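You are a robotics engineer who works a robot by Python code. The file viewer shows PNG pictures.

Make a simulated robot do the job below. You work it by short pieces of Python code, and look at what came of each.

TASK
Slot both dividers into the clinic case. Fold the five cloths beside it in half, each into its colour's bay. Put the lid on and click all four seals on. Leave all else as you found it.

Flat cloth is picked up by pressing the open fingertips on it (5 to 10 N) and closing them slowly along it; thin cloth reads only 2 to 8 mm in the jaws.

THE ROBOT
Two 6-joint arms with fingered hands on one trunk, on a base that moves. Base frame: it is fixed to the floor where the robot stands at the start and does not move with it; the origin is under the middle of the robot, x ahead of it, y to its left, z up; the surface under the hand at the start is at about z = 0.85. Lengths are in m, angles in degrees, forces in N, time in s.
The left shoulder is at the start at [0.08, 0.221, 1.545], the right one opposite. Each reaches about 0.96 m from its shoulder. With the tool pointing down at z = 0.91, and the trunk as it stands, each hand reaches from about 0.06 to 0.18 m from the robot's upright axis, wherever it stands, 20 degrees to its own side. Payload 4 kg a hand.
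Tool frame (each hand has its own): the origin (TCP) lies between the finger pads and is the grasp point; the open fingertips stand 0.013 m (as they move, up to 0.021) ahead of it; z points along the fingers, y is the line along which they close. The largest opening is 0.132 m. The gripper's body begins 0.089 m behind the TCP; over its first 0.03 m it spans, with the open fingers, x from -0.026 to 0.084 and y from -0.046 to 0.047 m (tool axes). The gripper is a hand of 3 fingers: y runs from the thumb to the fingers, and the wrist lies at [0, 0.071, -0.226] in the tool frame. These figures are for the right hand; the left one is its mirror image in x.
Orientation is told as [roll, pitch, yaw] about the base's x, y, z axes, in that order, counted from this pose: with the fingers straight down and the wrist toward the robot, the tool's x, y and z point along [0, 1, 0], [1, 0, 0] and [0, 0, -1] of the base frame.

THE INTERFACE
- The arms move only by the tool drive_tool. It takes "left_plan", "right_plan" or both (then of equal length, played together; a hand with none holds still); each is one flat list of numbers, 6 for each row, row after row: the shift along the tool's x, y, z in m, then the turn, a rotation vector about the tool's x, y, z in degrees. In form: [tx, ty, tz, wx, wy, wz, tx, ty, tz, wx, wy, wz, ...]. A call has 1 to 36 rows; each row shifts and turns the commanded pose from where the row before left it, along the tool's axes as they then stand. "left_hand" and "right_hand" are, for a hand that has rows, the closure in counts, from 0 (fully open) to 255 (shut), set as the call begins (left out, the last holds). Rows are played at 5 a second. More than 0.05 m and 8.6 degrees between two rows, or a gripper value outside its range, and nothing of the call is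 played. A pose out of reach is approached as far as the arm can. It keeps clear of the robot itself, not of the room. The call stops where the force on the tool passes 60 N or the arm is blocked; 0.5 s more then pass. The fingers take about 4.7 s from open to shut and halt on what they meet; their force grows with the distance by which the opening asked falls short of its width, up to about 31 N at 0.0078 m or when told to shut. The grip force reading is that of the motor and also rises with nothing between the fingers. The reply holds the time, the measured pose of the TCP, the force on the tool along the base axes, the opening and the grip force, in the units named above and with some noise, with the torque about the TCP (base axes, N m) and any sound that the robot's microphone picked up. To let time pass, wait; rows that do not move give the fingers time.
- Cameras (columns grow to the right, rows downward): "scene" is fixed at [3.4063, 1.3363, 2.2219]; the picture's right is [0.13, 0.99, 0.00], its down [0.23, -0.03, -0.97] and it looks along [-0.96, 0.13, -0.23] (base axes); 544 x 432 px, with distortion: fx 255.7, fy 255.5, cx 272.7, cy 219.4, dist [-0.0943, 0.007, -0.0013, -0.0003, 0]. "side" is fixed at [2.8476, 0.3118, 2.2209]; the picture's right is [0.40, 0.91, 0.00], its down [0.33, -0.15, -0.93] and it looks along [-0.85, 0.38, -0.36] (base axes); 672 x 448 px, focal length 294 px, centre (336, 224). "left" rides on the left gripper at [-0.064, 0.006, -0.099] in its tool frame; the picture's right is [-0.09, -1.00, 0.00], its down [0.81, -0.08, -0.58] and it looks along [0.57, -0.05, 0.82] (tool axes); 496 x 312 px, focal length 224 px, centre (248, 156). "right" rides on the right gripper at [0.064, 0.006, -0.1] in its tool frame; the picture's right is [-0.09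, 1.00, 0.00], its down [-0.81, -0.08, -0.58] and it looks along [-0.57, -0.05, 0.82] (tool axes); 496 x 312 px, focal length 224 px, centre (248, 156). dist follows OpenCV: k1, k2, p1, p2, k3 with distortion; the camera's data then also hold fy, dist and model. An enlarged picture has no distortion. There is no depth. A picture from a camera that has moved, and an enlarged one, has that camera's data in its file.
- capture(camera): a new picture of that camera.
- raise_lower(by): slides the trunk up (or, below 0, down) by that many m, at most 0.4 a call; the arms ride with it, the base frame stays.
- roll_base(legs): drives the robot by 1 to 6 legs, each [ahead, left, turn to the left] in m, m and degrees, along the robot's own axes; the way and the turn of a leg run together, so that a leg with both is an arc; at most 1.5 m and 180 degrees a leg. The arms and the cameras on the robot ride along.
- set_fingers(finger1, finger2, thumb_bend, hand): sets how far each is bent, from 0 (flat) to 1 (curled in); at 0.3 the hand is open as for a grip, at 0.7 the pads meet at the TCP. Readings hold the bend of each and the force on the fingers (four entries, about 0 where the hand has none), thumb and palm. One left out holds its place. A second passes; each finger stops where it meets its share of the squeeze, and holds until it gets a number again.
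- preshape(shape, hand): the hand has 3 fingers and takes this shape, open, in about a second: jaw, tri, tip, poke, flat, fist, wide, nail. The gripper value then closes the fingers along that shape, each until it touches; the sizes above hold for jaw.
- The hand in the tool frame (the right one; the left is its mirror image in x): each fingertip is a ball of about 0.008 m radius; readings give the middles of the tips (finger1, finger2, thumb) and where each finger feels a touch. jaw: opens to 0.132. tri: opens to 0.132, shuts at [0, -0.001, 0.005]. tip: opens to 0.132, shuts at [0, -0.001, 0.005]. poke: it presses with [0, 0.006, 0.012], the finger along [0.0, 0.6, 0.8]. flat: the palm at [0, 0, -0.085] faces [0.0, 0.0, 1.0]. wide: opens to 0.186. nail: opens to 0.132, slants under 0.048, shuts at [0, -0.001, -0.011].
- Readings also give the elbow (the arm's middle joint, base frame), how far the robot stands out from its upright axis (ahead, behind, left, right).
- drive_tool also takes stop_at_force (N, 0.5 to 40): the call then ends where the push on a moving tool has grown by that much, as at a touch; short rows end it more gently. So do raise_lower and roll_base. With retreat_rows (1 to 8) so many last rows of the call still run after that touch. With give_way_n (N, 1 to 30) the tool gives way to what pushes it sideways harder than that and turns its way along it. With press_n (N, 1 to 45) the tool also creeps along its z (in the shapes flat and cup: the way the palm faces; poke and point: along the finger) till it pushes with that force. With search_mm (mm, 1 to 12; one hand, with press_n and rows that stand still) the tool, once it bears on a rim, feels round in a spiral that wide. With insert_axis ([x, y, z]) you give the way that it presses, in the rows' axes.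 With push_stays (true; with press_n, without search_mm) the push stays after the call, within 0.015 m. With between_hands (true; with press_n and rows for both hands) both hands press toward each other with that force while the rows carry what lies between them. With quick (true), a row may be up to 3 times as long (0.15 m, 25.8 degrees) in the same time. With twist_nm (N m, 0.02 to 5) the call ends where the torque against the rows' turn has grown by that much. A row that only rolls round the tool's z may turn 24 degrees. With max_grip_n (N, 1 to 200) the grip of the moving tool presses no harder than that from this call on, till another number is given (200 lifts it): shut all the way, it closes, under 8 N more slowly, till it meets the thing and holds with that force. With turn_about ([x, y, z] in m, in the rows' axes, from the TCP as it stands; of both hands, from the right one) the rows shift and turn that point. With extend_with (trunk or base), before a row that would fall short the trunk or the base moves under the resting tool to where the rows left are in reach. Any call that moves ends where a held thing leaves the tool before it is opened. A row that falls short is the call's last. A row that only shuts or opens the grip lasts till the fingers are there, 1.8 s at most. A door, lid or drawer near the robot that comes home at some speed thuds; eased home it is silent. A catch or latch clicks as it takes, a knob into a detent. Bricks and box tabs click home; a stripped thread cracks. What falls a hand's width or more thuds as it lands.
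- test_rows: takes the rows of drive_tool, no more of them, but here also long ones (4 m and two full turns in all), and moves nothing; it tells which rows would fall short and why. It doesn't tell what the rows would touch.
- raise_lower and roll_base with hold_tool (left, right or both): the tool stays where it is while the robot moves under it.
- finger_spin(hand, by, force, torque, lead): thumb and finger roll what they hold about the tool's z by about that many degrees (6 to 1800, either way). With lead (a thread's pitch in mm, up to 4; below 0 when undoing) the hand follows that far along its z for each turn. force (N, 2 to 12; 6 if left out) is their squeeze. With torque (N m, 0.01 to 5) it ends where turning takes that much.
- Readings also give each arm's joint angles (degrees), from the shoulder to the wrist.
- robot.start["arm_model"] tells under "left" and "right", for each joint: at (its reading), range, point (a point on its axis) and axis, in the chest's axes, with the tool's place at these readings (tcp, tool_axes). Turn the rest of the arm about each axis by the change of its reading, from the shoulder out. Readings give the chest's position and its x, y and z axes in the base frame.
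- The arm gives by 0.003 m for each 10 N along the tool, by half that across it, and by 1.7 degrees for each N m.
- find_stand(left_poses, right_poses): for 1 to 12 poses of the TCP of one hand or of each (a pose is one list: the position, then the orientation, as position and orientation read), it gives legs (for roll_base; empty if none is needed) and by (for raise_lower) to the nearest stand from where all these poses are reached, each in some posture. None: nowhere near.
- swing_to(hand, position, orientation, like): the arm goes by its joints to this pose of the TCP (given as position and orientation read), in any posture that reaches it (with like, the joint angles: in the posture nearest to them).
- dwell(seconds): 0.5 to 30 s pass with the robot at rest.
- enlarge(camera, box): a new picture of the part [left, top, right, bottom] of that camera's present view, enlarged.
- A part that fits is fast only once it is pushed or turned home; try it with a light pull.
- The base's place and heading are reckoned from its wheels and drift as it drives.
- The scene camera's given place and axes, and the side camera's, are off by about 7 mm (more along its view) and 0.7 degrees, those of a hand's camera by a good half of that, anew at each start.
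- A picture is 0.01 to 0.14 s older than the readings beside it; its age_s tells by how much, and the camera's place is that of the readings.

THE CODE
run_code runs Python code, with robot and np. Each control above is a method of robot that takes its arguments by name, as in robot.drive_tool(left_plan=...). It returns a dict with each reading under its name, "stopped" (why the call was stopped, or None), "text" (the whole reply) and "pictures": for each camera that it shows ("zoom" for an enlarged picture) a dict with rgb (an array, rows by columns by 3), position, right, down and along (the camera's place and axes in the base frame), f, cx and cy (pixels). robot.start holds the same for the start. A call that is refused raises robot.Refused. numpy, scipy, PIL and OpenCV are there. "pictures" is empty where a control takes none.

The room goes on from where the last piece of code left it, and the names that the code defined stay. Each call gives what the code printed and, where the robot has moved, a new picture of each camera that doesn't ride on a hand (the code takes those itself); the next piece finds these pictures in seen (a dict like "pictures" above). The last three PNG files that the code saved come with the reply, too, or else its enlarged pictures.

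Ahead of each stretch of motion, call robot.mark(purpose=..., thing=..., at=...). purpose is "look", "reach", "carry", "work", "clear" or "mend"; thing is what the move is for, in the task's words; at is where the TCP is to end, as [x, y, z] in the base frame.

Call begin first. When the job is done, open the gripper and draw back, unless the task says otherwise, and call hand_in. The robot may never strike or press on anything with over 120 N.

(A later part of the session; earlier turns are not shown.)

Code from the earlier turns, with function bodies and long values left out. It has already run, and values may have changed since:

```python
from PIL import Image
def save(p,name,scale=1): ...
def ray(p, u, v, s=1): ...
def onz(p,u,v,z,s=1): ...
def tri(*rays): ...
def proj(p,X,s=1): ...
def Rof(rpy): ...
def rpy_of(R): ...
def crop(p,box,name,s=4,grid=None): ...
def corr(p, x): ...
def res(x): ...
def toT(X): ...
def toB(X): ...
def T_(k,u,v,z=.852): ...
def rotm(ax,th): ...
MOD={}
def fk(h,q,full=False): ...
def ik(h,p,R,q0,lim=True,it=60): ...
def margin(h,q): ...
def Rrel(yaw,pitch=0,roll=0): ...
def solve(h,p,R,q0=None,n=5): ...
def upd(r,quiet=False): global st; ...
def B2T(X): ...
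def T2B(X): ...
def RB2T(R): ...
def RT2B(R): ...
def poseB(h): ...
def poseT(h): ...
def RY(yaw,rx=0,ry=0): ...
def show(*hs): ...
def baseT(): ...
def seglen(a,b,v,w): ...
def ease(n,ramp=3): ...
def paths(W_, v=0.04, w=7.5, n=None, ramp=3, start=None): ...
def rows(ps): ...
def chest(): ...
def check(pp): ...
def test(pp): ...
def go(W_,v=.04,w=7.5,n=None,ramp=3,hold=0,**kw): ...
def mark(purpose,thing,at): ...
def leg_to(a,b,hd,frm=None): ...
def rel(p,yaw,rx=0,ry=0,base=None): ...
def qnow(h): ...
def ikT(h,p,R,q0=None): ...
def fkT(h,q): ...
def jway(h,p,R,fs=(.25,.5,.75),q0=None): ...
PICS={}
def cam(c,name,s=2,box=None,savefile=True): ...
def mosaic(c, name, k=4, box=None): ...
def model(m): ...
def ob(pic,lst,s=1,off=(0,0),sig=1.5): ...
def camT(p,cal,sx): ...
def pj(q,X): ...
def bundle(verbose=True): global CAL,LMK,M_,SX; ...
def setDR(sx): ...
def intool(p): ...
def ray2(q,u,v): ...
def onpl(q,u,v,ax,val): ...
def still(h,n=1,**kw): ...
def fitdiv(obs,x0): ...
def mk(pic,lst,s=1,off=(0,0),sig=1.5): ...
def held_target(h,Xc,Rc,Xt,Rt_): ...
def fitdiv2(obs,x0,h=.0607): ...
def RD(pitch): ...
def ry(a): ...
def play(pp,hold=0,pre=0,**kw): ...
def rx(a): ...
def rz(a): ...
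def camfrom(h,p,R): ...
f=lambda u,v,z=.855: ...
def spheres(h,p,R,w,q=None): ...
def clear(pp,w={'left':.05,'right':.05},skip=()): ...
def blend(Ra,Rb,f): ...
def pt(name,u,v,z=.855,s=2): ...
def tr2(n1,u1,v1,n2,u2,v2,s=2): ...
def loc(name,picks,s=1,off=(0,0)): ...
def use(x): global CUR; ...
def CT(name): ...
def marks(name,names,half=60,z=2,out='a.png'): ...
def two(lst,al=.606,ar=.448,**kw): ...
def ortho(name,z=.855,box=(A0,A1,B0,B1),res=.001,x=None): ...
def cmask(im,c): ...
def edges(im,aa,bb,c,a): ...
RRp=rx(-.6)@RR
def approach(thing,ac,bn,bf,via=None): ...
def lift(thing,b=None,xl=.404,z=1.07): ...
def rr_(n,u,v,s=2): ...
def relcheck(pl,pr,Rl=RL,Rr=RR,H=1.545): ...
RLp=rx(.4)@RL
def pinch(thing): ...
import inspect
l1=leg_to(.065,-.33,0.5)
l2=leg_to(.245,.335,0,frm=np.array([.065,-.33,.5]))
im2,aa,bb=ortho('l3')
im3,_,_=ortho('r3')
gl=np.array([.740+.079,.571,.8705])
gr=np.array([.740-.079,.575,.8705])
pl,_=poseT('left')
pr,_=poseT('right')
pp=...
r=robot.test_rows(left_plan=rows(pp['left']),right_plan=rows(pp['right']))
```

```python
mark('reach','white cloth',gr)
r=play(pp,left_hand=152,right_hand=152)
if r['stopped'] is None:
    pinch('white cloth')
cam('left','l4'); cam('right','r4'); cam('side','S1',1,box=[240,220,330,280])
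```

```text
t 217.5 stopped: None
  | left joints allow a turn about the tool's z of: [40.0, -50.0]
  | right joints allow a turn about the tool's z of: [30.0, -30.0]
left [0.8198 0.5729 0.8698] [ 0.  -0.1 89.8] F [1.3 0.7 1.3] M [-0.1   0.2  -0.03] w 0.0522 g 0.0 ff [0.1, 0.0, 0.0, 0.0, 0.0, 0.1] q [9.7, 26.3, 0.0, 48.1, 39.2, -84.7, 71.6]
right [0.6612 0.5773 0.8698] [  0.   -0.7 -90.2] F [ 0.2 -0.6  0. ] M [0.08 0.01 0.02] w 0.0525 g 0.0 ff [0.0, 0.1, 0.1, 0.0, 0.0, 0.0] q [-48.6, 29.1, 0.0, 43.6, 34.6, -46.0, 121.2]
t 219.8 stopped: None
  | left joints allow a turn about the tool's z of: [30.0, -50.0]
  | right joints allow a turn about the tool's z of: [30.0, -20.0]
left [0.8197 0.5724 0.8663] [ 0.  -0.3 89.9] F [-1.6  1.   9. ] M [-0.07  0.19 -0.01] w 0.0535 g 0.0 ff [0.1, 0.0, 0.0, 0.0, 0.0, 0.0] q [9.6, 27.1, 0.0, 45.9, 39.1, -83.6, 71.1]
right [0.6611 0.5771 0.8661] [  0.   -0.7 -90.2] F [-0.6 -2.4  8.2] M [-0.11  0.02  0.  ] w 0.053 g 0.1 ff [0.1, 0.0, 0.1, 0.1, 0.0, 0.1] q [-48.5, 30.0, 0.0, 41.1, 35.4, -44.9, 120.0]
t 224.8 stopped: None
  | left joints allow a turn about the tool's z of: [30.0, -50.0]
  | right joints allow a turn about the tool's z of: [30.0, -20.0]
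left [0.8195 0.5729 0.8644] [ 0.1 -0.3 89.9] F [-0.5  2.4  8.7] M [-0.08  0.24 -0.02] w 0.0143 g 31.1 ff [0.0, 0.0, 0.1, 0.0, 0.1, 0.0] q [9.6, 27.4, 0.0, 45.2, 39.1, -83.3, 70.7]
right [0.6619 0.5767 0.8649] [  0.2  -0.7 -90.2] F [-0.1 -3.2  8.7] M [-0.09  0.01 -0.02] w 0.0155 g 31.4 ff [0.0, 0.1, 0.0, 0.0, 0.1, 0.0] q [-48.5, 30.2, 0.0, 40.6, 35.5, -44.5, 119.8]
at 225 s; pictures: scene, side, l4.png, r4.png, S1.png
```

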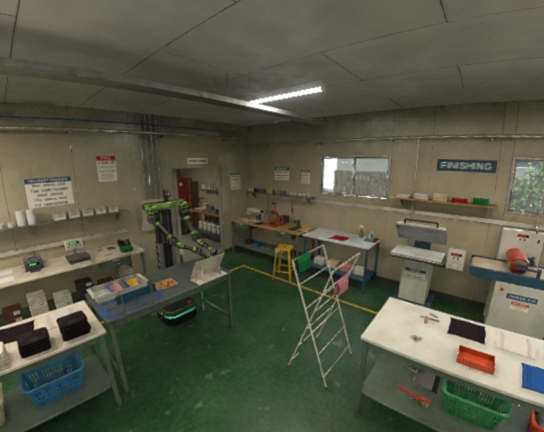

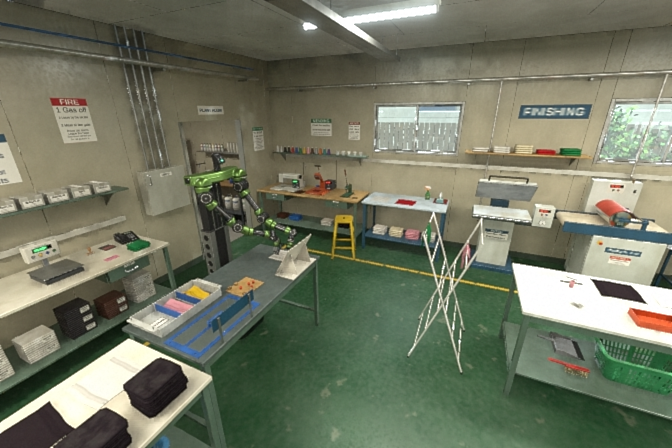

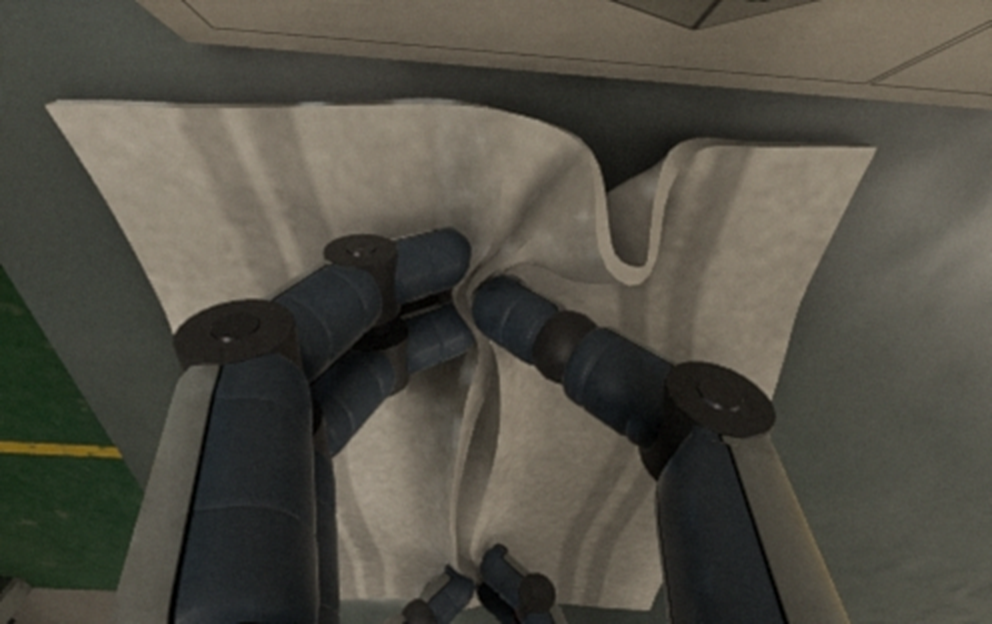

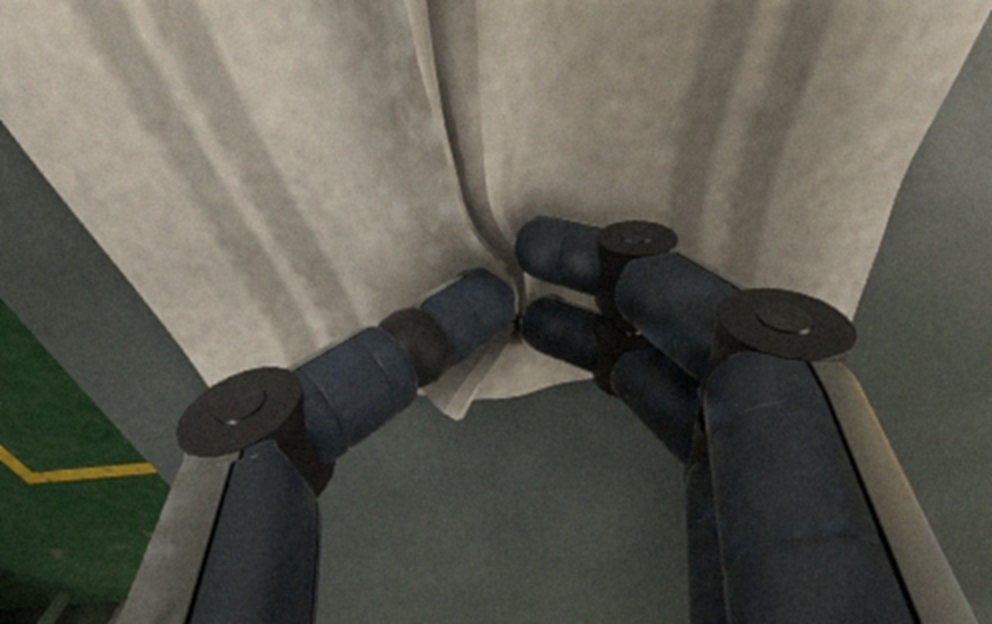

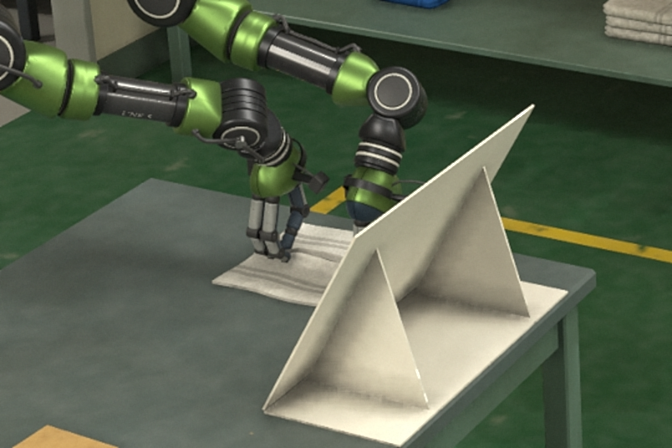

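```python
print(MOD['right']['range'] if 'range' in MOD['right'] else MOD['right'].keys())
for ba,bb_ in((.25,-.36),(.2,-.37),(.15,-.37),(.04,-.6)):
    print('base',ba,bb_)
    for b,z in((-.51,1.05),(-.60,.95),(-.665,.886),(-.68,.975)):
        relcheck(np.round([.607-ba,b-bb_,z],3).tolist(),np.round([.451-ba,b-bb_,z],3).tolist())
```

```text
dict_keys(['at', 'rng', 'pt', 'ax', 'tcp', 'R'])
base 0.25 -0.36
[0.357, -0.15, 1.05] [0.201, -0.15, 1.05] {'left': (array([-47.,   7., 106.,  27., -82., 141.]), 31, np.float64(0.0)), 'right': (array([  -0.,  -41.,  144.,   41., -100.,   98.]), 3, np.float64(0.0))} gap 0.091
[0.357, -0.24, 0.95] [0.201, -0.24, 0.95] {'left': (array([-54.,  16.,  77.,  26., -61., 138.]), 34, np.float64(0.0)), 'right': (array([  36.,  -36.,  125.,   34., -111.,   61.]), 4, np.float64(0.0))} gap 0.099
[0.357, -0.305, 0.886] [0.201, -0.305, 0.886] {'left': (array([-58.,  29.,  46.,  30., -44., 132.]), 40, np.float64(0.0)), 'right': (array([  51.,  -27.,  109.,   26., -113.,   43.]), 2, np.float64(0.0))} gap 0.099
[0.357, -0.32, 0.975] [0.201, -0.32, 0.975] {'left': (array([-59.,  27.,  64.,  23., -58., 143.]), 29, np.float64(0.0)), 'right': (array([  54.,  -26.,  124.,   29., -128.,   48.]), -13, np.float64(0.0))} gap 0.099
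base 0.2 -0.37
[0.407, -0.14, 1.05] [0.251, -0.14, 1.05] {'left': (array([-41.,  11., 101.,  29., -84., 135.]), 31, np.float64(0.0002)), 'right': (array([  -3.,  -31.,  139.,   41., -102.,  104.]), 8, np.float64(0.0))} gap 0.086
[0.407, -0.23, 0.95] [0.251, -0.23, 0.95] {'left': (array([-49.,  20.,  72.,  29., -62., 132.]), 40, np.float64(0.0)), 'right': (array([  24.,  -29.,  121.,   38., -107.,   72.]), 8, np.float64(0.0))} gap 0.099
[0.407, -0.295, 0.886] [0.251, -0.295, 0.886] {'left': (array([-53.,  35.,  36.,  35., -43., 123.]), 34, np.float64(0.0001)), 'right': (array([  40.,  -23.,  107.,   32., -109.,   54.]), 6, np.float64(0.0001))} gap 0.099
[0.407, -0.31, 0.975] [0.251, -0.31, 0.975] {'left': (array([-54.,  31.,  58.,  27., -58., 136.]), 36, np.float64(0.0)), 'right': (array([  42.,  -22.,  121.,   35., -123.,   61.]), -8, np.float64(0.0001))} gap 0.099
base 0.15 -0.37
[0.457, -0.14, 1.05] [0.301, -0.14, 1.05] {'left': (array([-37.,  17.,  93.,  31., -84., 131.]), 31, np.float64(0.0001)), 'right': (array([  -3.,  -22.,  134.,   42., -105.,  106.]), 10, np.float64(0.0))} gap 0.083
[0.457, -0.23, 0.95] [0.301, -0.23, 0.95] {'left': (array([-45.,  26.,  62.,  31., -61., 126.]), 46, np.float64(0.0)), 'right': (array([  20.,  -22.,  117.,   39., -106.,   78.]), 9, np.float64(0.0))} gap 0.099
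[0.457, -0.295, 0.886] [0.301, -0.295, 0.886] {'left': (array([-49.,  53.,  -0.,  51., -31., 100.]), -2, np.float64(0.0118)), 'right': (array([  33.,  -17.,  102.,   34., -107.,   61.]), 8, np.float64(0.0))} gap 0.101
[0.457, -0.31, 0.975] [0.301, -0.31, 0.975] {'left': (array([-50.,  38.,  45.,  30., -55., 129.]), 43, np.float64(0.0)), 'right': (array([  35.,  -16.,  117.,   37., -121.,   68.]), -6, np.float64(0.0))} gap 0.099
base 0.04 -0.6
[0.567, 0.09, 1.05] [0.411, 0.09, 1.05] {'left': (array([  -7.,   19.,   89.,   40., -100.,  107.]), 15, np.float64(0.0)), 'right': (array([-36.,   7., 106.,  32., -87., 131.]), 28, np.float64(0.0))} gap 0.027
[0.567, 0.0, 0.95] [0.411, 0.0, 0.95] {'left': (array([-17.,  21.,  69.,  39., -80., 103.]), 35, np.float64(0.0)), 'right': (array([-24.,  -2.,  99.,  37., -81., 113.]), 34, np.float64(0.0))} gap 0.072
[0.567, -0.065, 0.886] [0.411, -0.065, 0.886] {'left': (array([-24.,  29.,  45.,  41., -63.,  98.]), 43, np.float64(0.0001)), 'right': (array([-14.,  -5.,  91.,  40., -78.,  99.]), 37, np.float64(0.0001))} gap 0.085
[0.567, -0.08, 0.975] [0.411, -0.08, 0.975] {'left': (array([-25.,  26.,  66.,  37., -76., 111.]), 39, np.float64(0.0001)), 'right': (array([-12.,  -6., 107.,  39., -92., 106.]), 23, np.float64(0.0001))} gap 0.083
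at 225 s; pictures: none, as the robot has not moved
```

```python
pl,Rl=poseT('left'); pr,Rr=poseT('right')
tl,R1_=rel([.56,0.08,1.06],90); tr,R2_=rel([.56-.157,0.08,1.06],-90)
pp=paths({'left':[(pl+[0,0,.03],Rl),(pl+[0,-.02,.118],Rl),(tl,R1_)],'right':[(pr+[0,0,.03],Rr),(pr+[.001,-.02,.118],Rr),(tr,R2_)]},v=.016,ramp=5); check(pp); clear(pp,{'left':.015,'right':.015},skip=('table',))
pp2=lift('white cloth',z=1.08); clear(pp2,{'left':.015,'right':.015},skip=('table',))
r=robot.test_rows(left_plan=rows(pp['left']),right_plan=rows(pp['right'])); print(r['text'])
```

```text
left 23 rows; min margin 12.2 at 15 max err 0.0002 max dq 4 end q [  -8.   18.   92.   40. -100.  110.]
right 23 rows; min margin 25.6 at 22 max err 0.0002 max dq 5 end q [-35.   5. 110.  32. -89. 132.]
{('left', 'card'): (0.042, 1), 'arms': (0.001, 8)}
left 42 rows; min margin 7.0 at 25 max err 0.0002 max dq 3 end q [-25.   1. 118.  36. -98. 127.]
right 42 rows; min margin 9.1 at 41 max err 0.0002 max dq 4 end q [-41. -20. 138.  29. -89. 138.]
{('left', 'card'): (0.042, 1), 'arms': (-0.005, 22)}
left hand would fall short: row 13 (row 13: the arm would meet the other arm; short by 0.009 m and 0.0 degrees; another posture of the arm reaches the last pose; with extend_with the robot looks for a place from which the rows are in reach)
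left fingertips at the last pose, as now bent (base frame): [[0.317, 0.849, 1.054], [0.301, 0.831, 1.054], [0.32, 0.828, 1.059]]
right fingertips at the last pose, as now bent (base frame): [[0.225, 0.719, 1.053], [0.208, 0.702, 1.054], [0.204, 0.723, 1.058]]
at 225 s; pictures: scene, side
```

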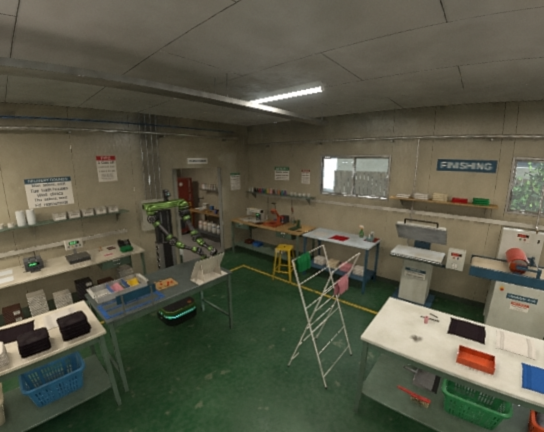

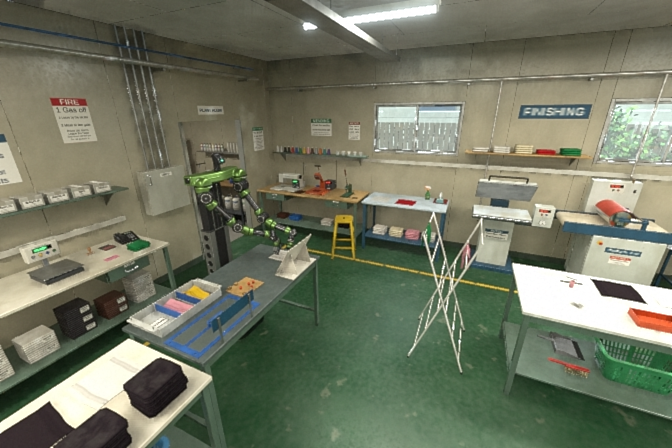

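```python
tl,R1_=rel([.56,0.06,1.06],90); tr,R2_=rel([.56-.157,0.06,1.06],-90)
for t,tL in((6,0),(8,-2),(10,0)):
    pp=paths({'left':[(pl+[0,0,.03],Rl),(pl+[0,-.02,.118],rx(tL)@Rl),(tl,R1_)],'right':[(pr+[0,0,.03],Rr),(pr+[.001,-.02,.118],rx(t)@Rr),(tr,R2_)]},v=.016,ramp=5); check(pp); clear(pp,{'left':.015,'right':.015},skip=('table',))
t,tL=8,0
pp=paths({'left':[(pl+[0,0,.03],Rl),(pl+[0,-.02,.118],rx(tL)@Rl),(tl,R1_)],'right':[(pr+[0,0,.03],rx(1)@Rr),(pr+[.001,-.02,.118],rx(t)@Rr),(tr,R2_)]},v=.016,ramp=5)
r=robot.test_rows(left_plan=rows(pp['left']),right_plan=rows(pp['right'])); print(r['text'])
```

```text
left 24 rows; min margin 12.4 at 15 max err 0.0002 max dq 4 end q [-11.  19.  91.  40. -99. 111.]
right 24 rows; min margin 24.2 at 23 max err 0.0002 max dq 6 end q [-33.   4. 112.  33. -91. 130.]
{('left', 'card'): (0.042, 1), 'arms': (0.01, 5)}
left 24 rows; min margin 12.4 at 15 max err 0.0002 max dq 4 end q [-11.  19.  91.  40. -99. 111.]
right 24 rows; min margin 24.2 at 23 max err 0.0002 max dq 6 end q [-33.   4. 112.  33. -91. 130.]
{('left', 'card'): (0.042, 1), 'arms': (0.011, 4)}
left 24 rows; min margin 12.4 at 15 max err 0.0002 max dq 4 end q [-11.  19.  91.  40. -99. 111.]
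right 24 rows; min margin 24.2 at 23 max err 0.0002 max dq 6 end q [-33.   4. 112.  33. -91. 130.]
{('left', 'card'): (0.042, 1), 'arms': (0.011, 4)}
every row is in reach
left fingertips at the last pose, as now bent (base frame): [[0.331, 0.835, 1.054], [0.315, 0.817, 1.054], [0.334, 0.814, 1.059]]
right fingertips at the last pose, as now bent (base frame): [[0.239, 0.704, 1.053], [0.222, 0.688, 1.054], [0.218, 0.709, 1.058]]
at 225 s; pictures: scene, side
```

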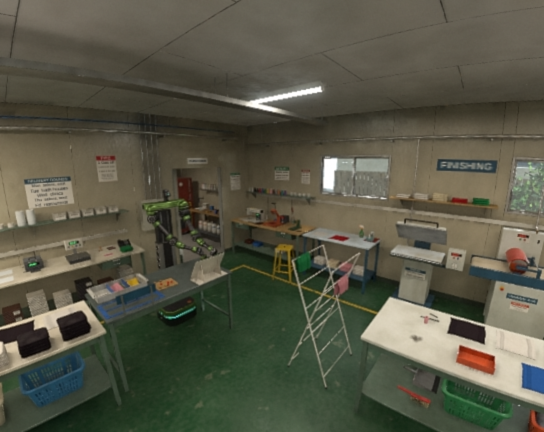

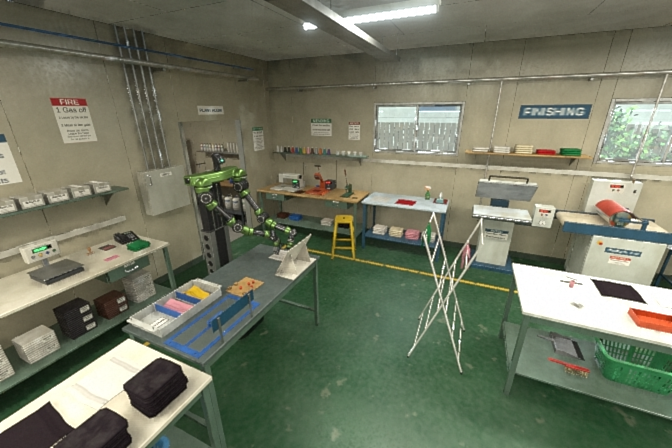

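```python
tl,R1_=rel([.56,0.06,1.08],90); tr,R2_=rel([.56-.157,0.06,1.08],-90)
pp=paths({'left':[(pl+[0,0,.03],Rl),(pl+[0,-.02,.118],Rl),(tl,R1_)],'right':[(pr+[0,0,.03],rx(1)@Rr),(pr+[.001,-.02,.118],rx(8)@Rr),(tr,R2_)]},v=.016,ramp=5); check(pp)
r=robot.test_rows(left_plan=rows(pp['left']),right_plan=rows(pp['right'])); print(r['text'][:100])
if r['text'].startswith('every'):
    mark('work','white cloth (fold by lifting its middle)',tr)
    play(pp)
    cam('left','l5'); cam('right','r5'); cam('side','S1',1,box=[225,215,315,275])
```

```text
left 24 rows; min margin 11.3 at 16 max err 0.0001 max dq 4 end q [ -11.   20.   94.   40. -101.  113.]
right 24 rows; min margin 21.4 at 23 max err 0.0002 max dq 6 end q [-33.   5. 114.  33. -94. 132.]
every row is in reach
left fingertips at the last pose, as now bent (base frame): [[0.331, 0.835, 1.
t 230.1 stopped: None
  | left joints allow a turn about the tool's z of: [20.0, -60.0]
  | right joints allow a turn about the tool's z of: [40.0, -40.0]
left [0.7887 0.393  1.0775] [ 0.1  0.2 91.3] F [1.  1.4 1.4] M [-0.21  0.18 -0.05] w 0.0138 g 30.9 ff [0.1, 0.1, 0.0, 0.1, 0.0, 0.0] q [-10.7, 18.7, 0.0, 94.9, 40.2, -101.1, 113.4]
right [0.6323 0.3894 1.0768] [ -0.2  -0.1 -88.3] F [ 0.4 -0.3 -0.6] M [0.05 0.03 0.01] w 0.014 g 30.9 ff [0.0, 0.0, 0.0, 0.1, 0.0, 0.0] q [-33.0, 4.1, 0.0, 114.3, 32.9, -93.6, 132.0]
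at 230 s; pictures: scene, side, l5.png, r5.png, S1.png
```

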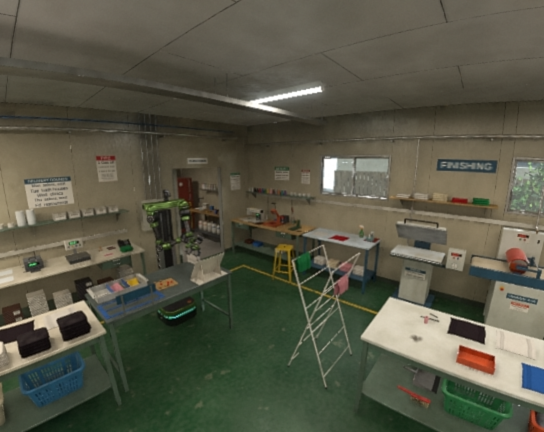

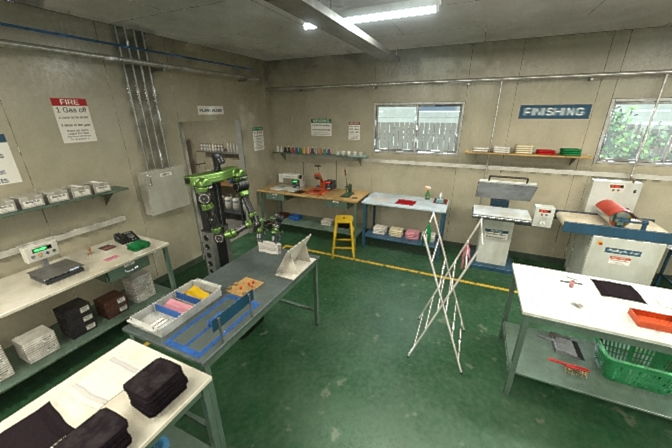

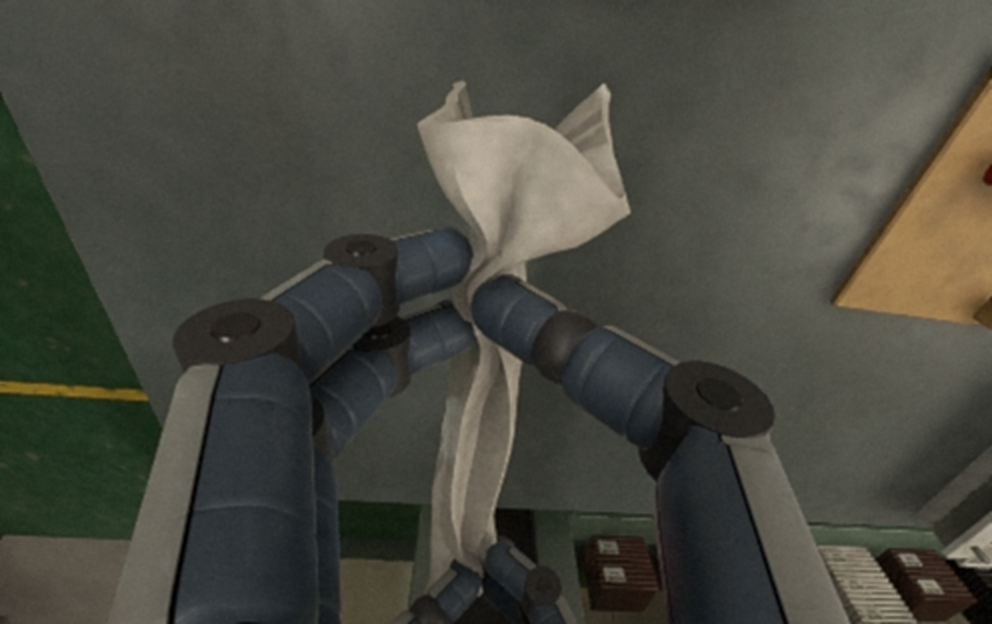

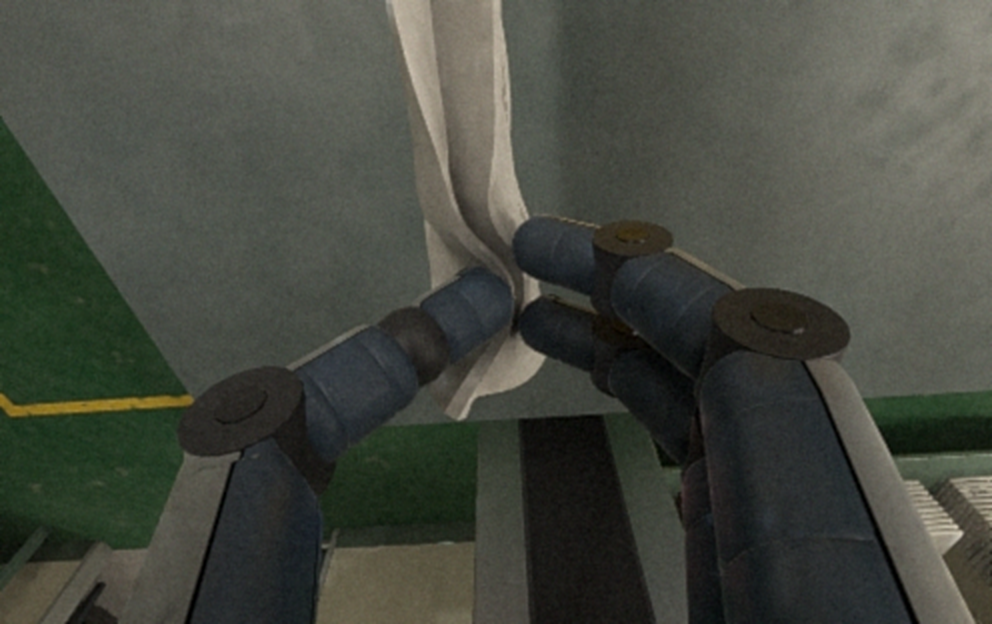

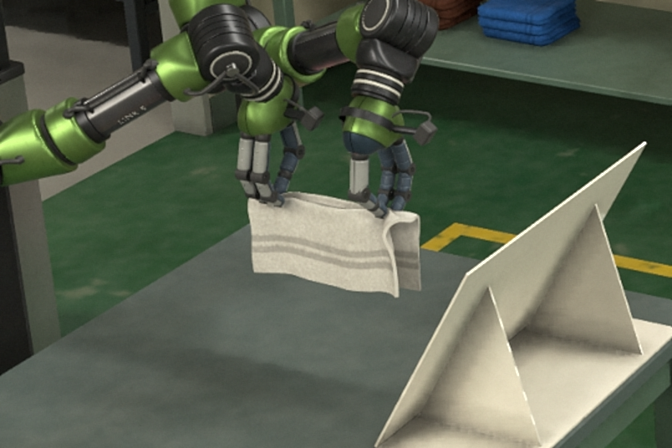

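```python
print('near edge r5',pt('r5',345,424,.851),pt('r5',600,412,.851),pt('r5',880,398,.851),pt('r5',988,392,.851))
print('near edge l5',pt('l5',345,498,.851),pt('l5',600,512,.851),pt('l5',910,527,.851))
print('left edge l5',pt('l5',2,95,.851),pt('l5',160,425,.851),'r5',pt('r5',2,120,.851),pt('r5',185,388,.851))
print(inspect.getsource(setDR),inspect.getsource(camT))
```

```text
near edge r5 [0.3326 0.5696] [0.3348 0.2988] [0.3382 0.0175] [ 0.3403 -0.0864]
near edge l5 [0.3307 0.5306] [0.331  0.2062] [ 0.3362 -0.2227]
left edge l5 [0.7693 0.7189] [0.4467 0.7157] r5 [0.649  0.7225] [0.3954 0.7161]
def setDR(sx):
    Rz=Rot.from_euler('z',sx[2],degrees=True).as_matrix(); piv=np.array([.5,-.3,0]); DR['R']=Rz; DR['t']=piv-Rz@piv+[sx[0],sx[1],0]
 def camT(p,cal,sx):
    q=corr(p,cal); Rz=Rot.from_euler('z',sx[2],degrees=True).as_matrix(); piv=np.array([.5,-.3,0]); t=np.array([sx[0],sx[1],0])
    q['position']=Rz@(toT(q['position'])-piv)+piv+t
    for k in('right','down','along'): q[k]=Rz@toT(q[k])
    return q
at 230 s; pictures: none, as the robot has not moved
```

```python
mark('carry','white cloth',[.451,-.51,1.08])
c=np.array([.241,.317,.65]); l1=leg_to(.055,-.36,0.3,frm=c); l2=leg_to(.04,-.58,0.2,frm=np.array([.055,-.36,.3])); print(l1,l2)
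upd(robot.roll_base(legs=[l1,l2])); print(baseT()); show()
mosaic('left','L8'); save(PICS['L8'],'a.png',.6); cam('side','S1',1,box=[120,252,232,327])
```

```text
[-0.19160638437544056, -0.6754358047119171, -0.35000000000000003] [-0.015959787279134028, -0.2199324840339834, -0.09999999999999998]
t 236.3 stopped: None
[ 0.0351 -0.5813  0.4692]
left [ 0.5966 -0.5163  1.0778] [-0.2  0.  90.9] F [1.5 1.1 1.2] M [-0.17  0.28 -0.06] w 0.0138 g 30.8 ff [0.0, 0.1, 0.0, 0.0, 0.0, 0.1] q [-10.8, 18.6, 0.0, 95.1, 40.0, -101.0, 113.4]
right [ 0.4401 -0.5189  1.0768] [ -0.2   0.1 -88.8] F [ 0.9  0.3 -0.3] M [-0.06  0.08  0.04] w 0.014 g 31.4 ff [0.0, 0.0, 0.0, 0.0, 0.1, 0.1] q [-33.0, 4.0, 0.0, 114.4, 33.0, -93.6, 132.0]
at 237 s; pictures: scene, side, a.png, S1.png
```

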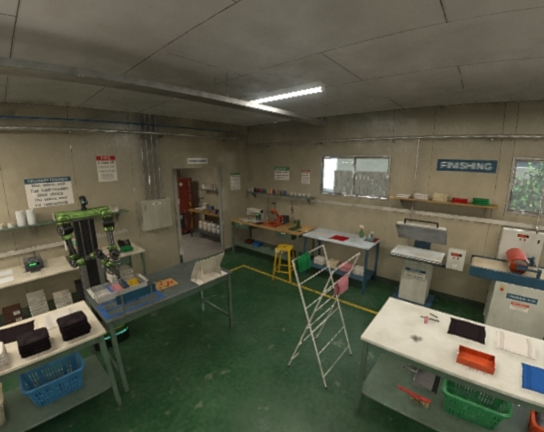

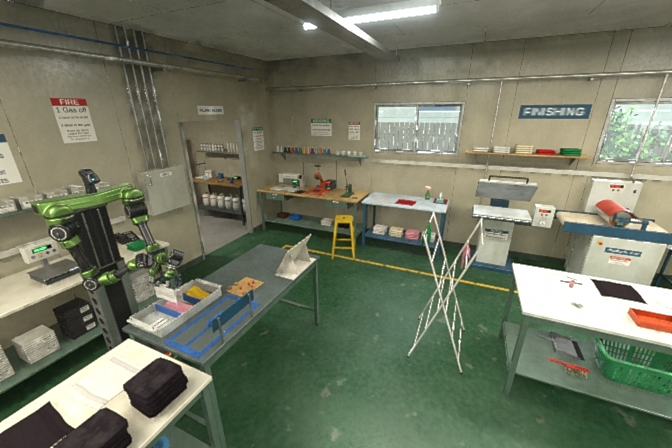

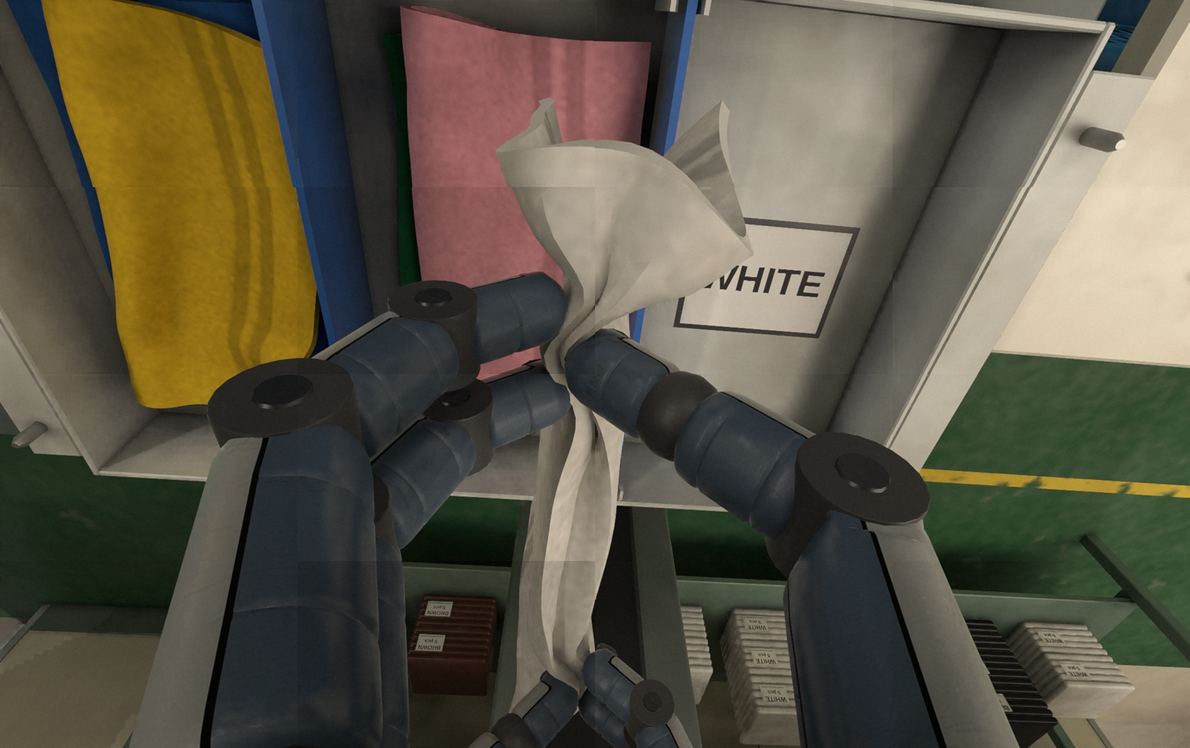

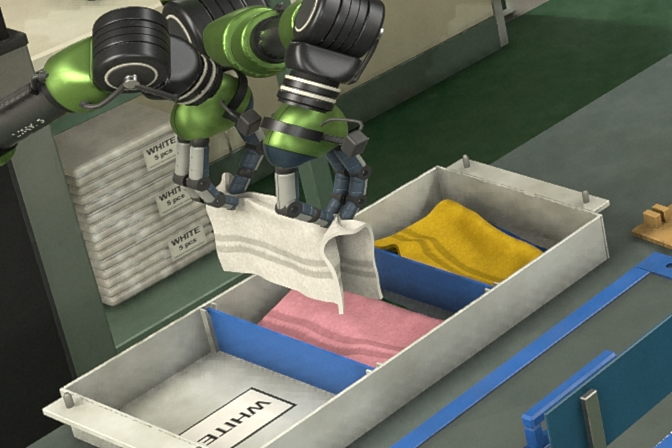

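```python
use(loc('L8',[('ctRF',1114,23),('pinRF',1120,145),('ctLN',96,473),('flLN',33,453),('pinLN',17,443),('flRF',1154,79)],s=.6)); show(); print(baseT())
for nm,(u,v),z in(('tipL',(547,99),.965),('tipR',(723,102),.965),('foldR',(752,254),1.06),('foldL',(498,152),1.06)):
    print(nm,pt('L8',u,v,z,.6))
lst=[(-.513,1.045,0),(-.511,1.005,0),(-.537,.98,0),(-.577,.956,0),(-.617,.928,0),(-.644,.903,0),(-.663,.886,0)]
pp=two(lst,al=.607,ar=.451,v=.016); check(pp); clear(pp,{'left':.015,'right':.015},skip=('table','case'))
```

```text
drift [-0.01    0.0066 -1.1542] res [ 0.3  0.5 -2.5 -0.6 -0.1 -0.1  3.2 -3.1  0.7 -1.4 -0.4 -0.4]
left [ 0.5968 -0.5172  1.0778] [-0.2  0.  90.6] F [1.5 1.1 1.2] M [-0.17  0.28 -0.06] w 0.0138 g 30.8 ff [0.0, 0.1, 0.0, 0.0, 0.0, 0.1] q [-10.8, 18.6, 0.0, 95.1, 40.0, -101.0, 113.4]
right [ 0.4403 -0.5192  1.0768] [ -0.2   0.1 -89.1] F [ 0.9  0.3 -0.3] M [-0.06  0.08  0.04] w 0.014 g 31.4 ff [0.0, 0.0, 0.0, 0.0, 0.1, 0.1] q [-33.0, 4.0, 0.0, 114.4, 33.0, -93.6, 132.0]
[ 0.035  -0.5799  0.2458]
tipL [ 0.6345 -0.4935]
tipR [ 0.6398 -0.5563]
foldR [ 0.6197 -0.5483]
foldL [ 0.6364 -0.4896]
left 18 rows; min margin 14.7 at 0 max err 0.0002 max dq 5 end q [-26.  31.  42.  42. -61.  99.]
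right 18 rows; min margin 22.1 at 0 max err 0.0002 max dq 3 end q [-11.  -6.  92.  40. -80.  97.]
{'arms': (0.024, 18)}
at 237 s; pictures: none, as the robot has not moved
```

```python
lst=[(-.499,1.045,0),(-.498,1.01,0),(-.532,.982,0),(-.577,.956,0),(-.617,.928,0),(-.644,.903,0),(-.663,.886,0)]
pp=two(lst,al=.608,ar=.451,v=.016); check(pp)
mark('carry','white cloth',[.451,-.662,.886])
play(pp)
cam('left','l6'); cam('right','r6'); cam('side','S1',1,box=[120,272,210,332])
```

```text
left 20 rows; min margin 14.5 at 0 max err 0.0001 max dq 5 end q [-26.  32.  41.  42. -61.  98.]
right 20 rows; min margin 22.1 at 0 max err 0.0001 max dq 3 end q [-11.  -6.  92.  40. -80.  97.]
t 242.4 stopped: None
  | left joints allow a turn about the tool's z of: [20.0, -50.0]
  | right joints allow a turn about the tool's z of: [60.0, -60.0]
left [ 0.6082 -0.6611  0.8857] [-0.1  0.  90.1] F [1.  1.3 1.5] M [-0.19  0.22 -0.06] w 0.0135 g 30.6 ff [0.1, 0.1, 0.1, 0.0, 0.0, 0.0] q [-25.9, 30.2, 0.0, 44.4, 41.1, -61.7, 99.5]
right [ 0.4513 -0.6604  0.886 ] [  0.2   0.  -89.9] F [1.4 0.2 0.5] M [-0.03  0.18  0.03] w 0.014 g 31.5 ff [0.0, 0.0, 0.1, 0.0, 0.0, 0.1] q [-11.4, -6.4, 0.0, 93.4, 39.6, -80.0, 96.9]
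at 242 s; pictures: scene, side, l6.png, r6.png, S1.png
```

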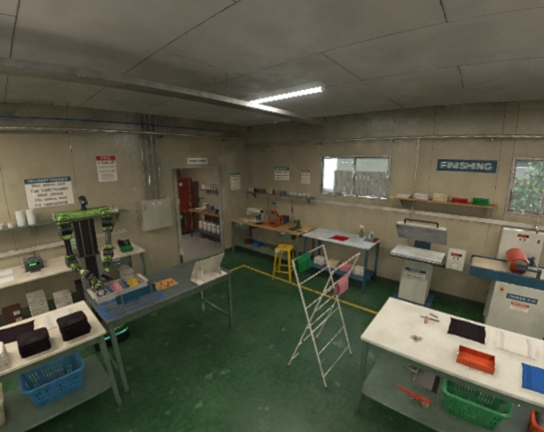

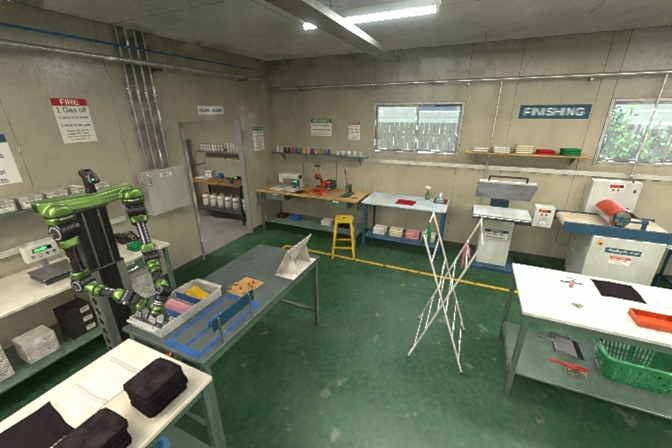

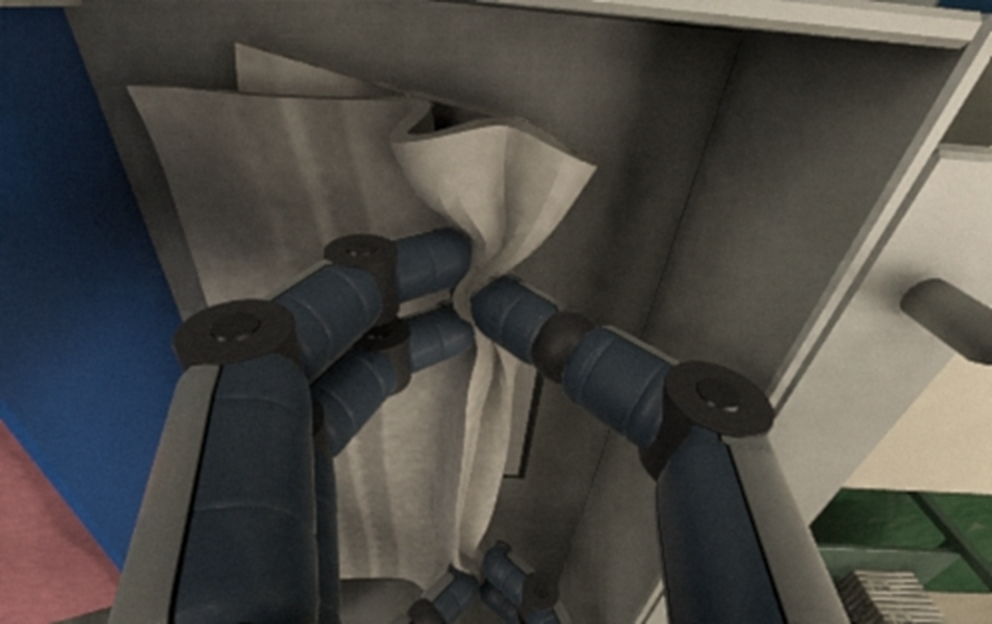

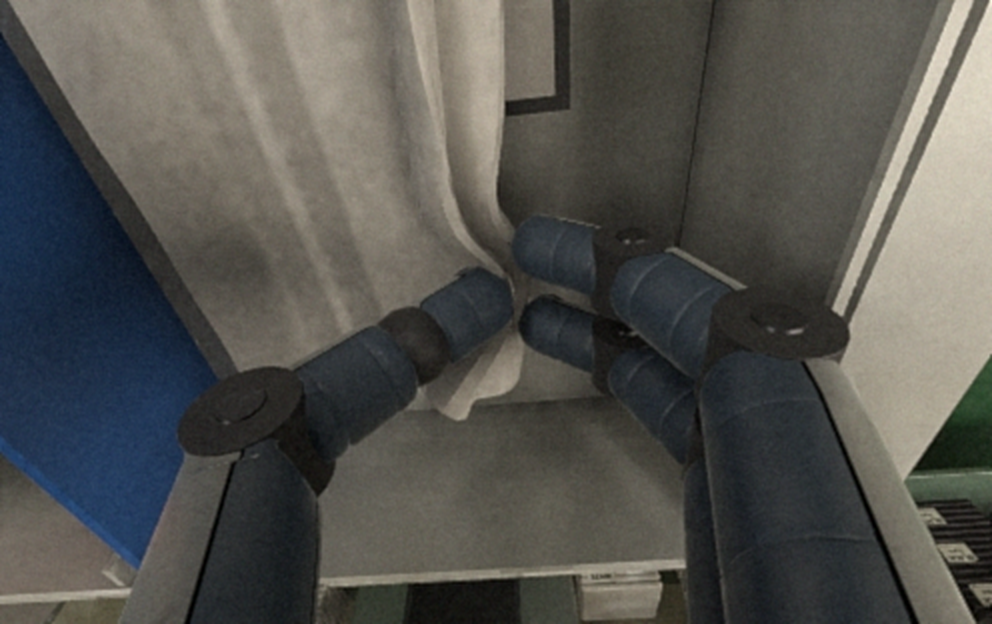

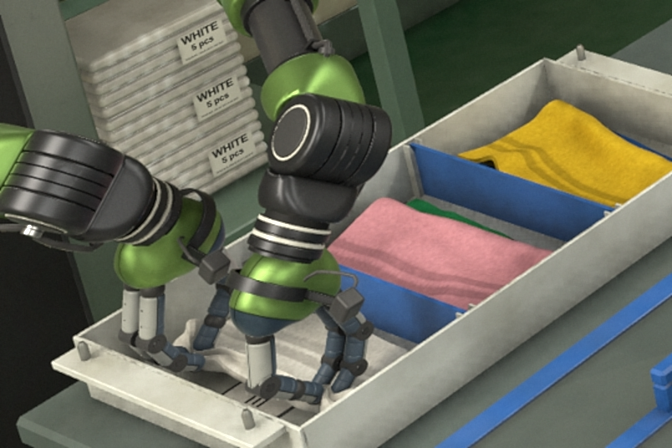

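```python
print('upper far corner',pt('l6',128,87,.859),'lower far corner',pt('l6',236,44,.856))
print('upper edge',pt('l6',205,305,.859),pt('r6',25,0,.859),pt('r6',238,368,.859))
mosaic('left','L9',box=(0,0,372,234)); save(PICS['L9'],'a.png',.8)
mosaic('right','R9',box=(0,0,372,234)); save(PICS['R9'],'b.png',.8)
```

```text
upper far corner [ 0.6488 -0.5604] lower far corner [ 0.6607 -0.5886]
upper edge [ 0.5816 -0.5617] [ 0.5239 -0.5611] [ 0.412  -0.5627]
at 242 s; pictures: a.png, b.png
```

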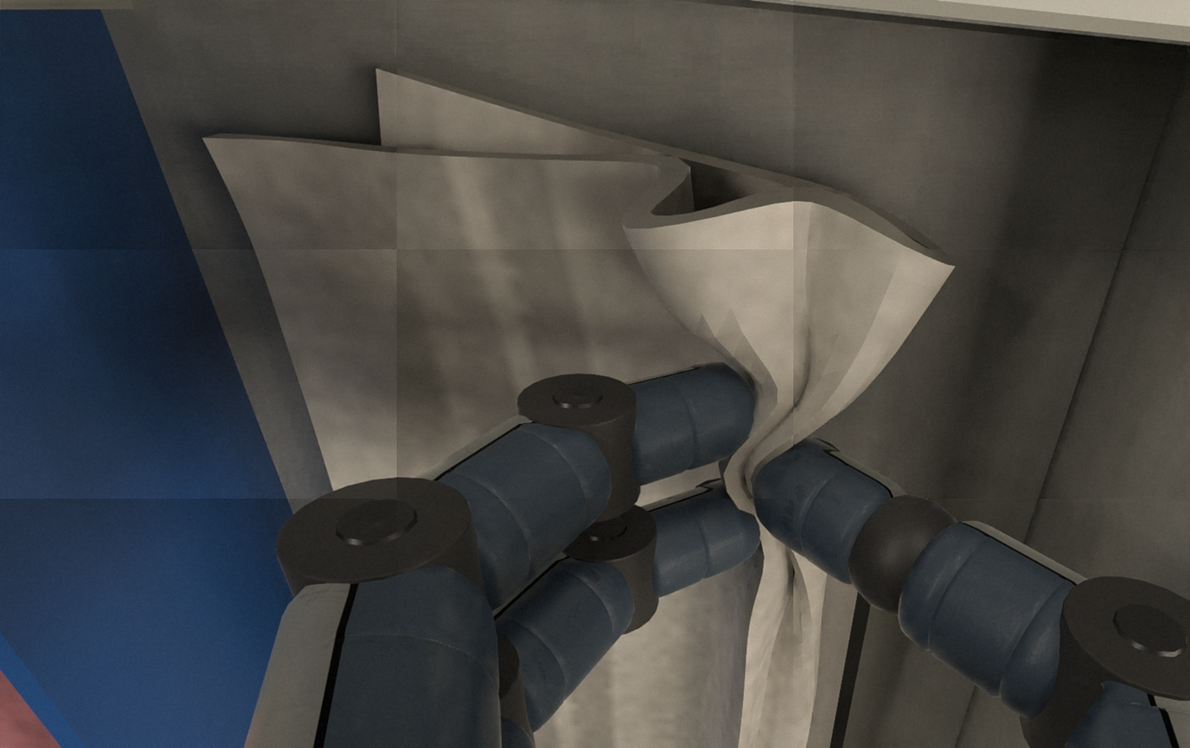

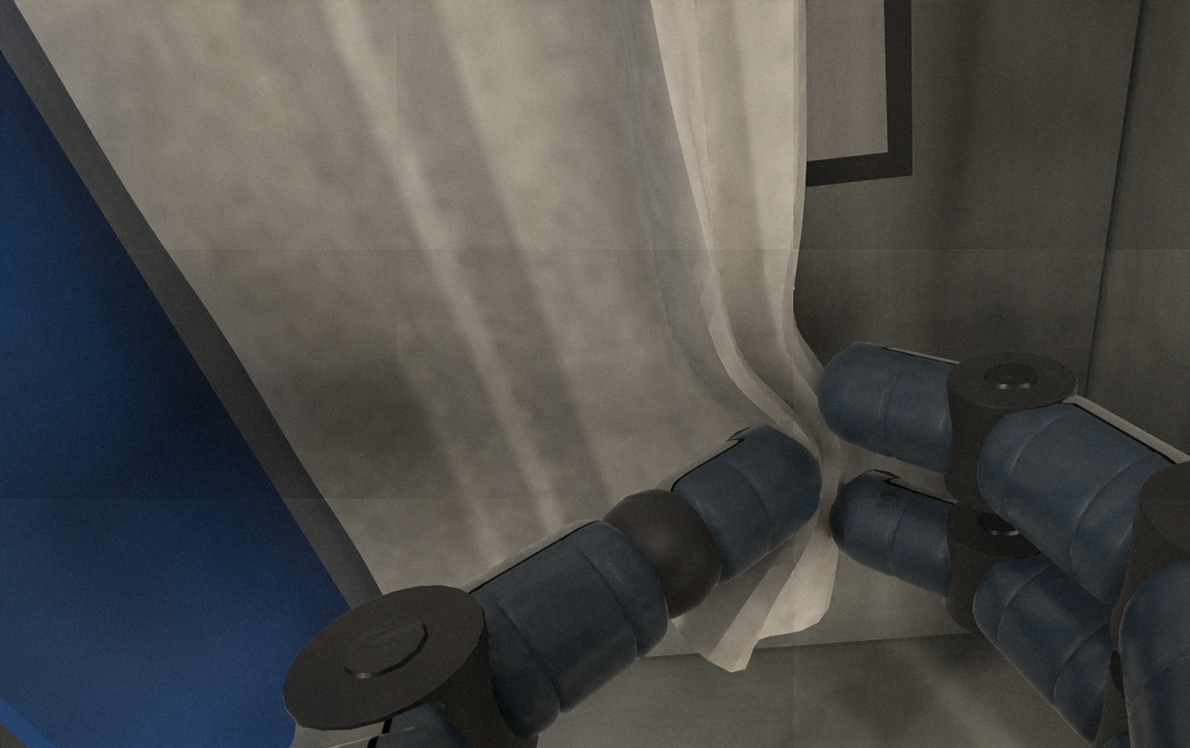

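```python
mark('clear','white cloth',[.451,-.67,.975])
pp=two([(-.6635,.879,0)],al=.608,ar=.451,n=3,ramp=1); play(pp,hold=1,left_hand=210,right_hand=210)
cam('left','l6'); cam('right','r6')
```

```text
t 244.4 stopped: None
  | left joints allow a turn about the tool's z of: [20.0, -50.0]
  | right joints allow a turn about the tool's z of: [60.0, -60.0]
left [ 0.6089 -0.6601  0.8795] [-0.1  0.8 89.8] F [ 1.8 11.1  4.2] M [-0.67  0.23 -0.02] w 0.0225 g 0.2 ff [0.0, 0.0, 0.1, 0.0, 9.7, 0.0] q [-25.5, 31.1, 0.0, 41.5, 42.8, -60.6, 97.1]
right [ 0.4507 -0.6626  0.8793] [ -0.3  -0.4 -89.9] F [ 0.6 -0.  -0.3] M [0.03 0.11 0.01] w 0.0235 g 0.1 ff [0.0, 0.0, 0.0, 0.0, 0.0, 0.0] q [-11.0, -6.1, 0.0, 92.0, 39.5, -79.8, 96.2]
at 244 s; pictures: scene, side, l6.png, r6.png
```

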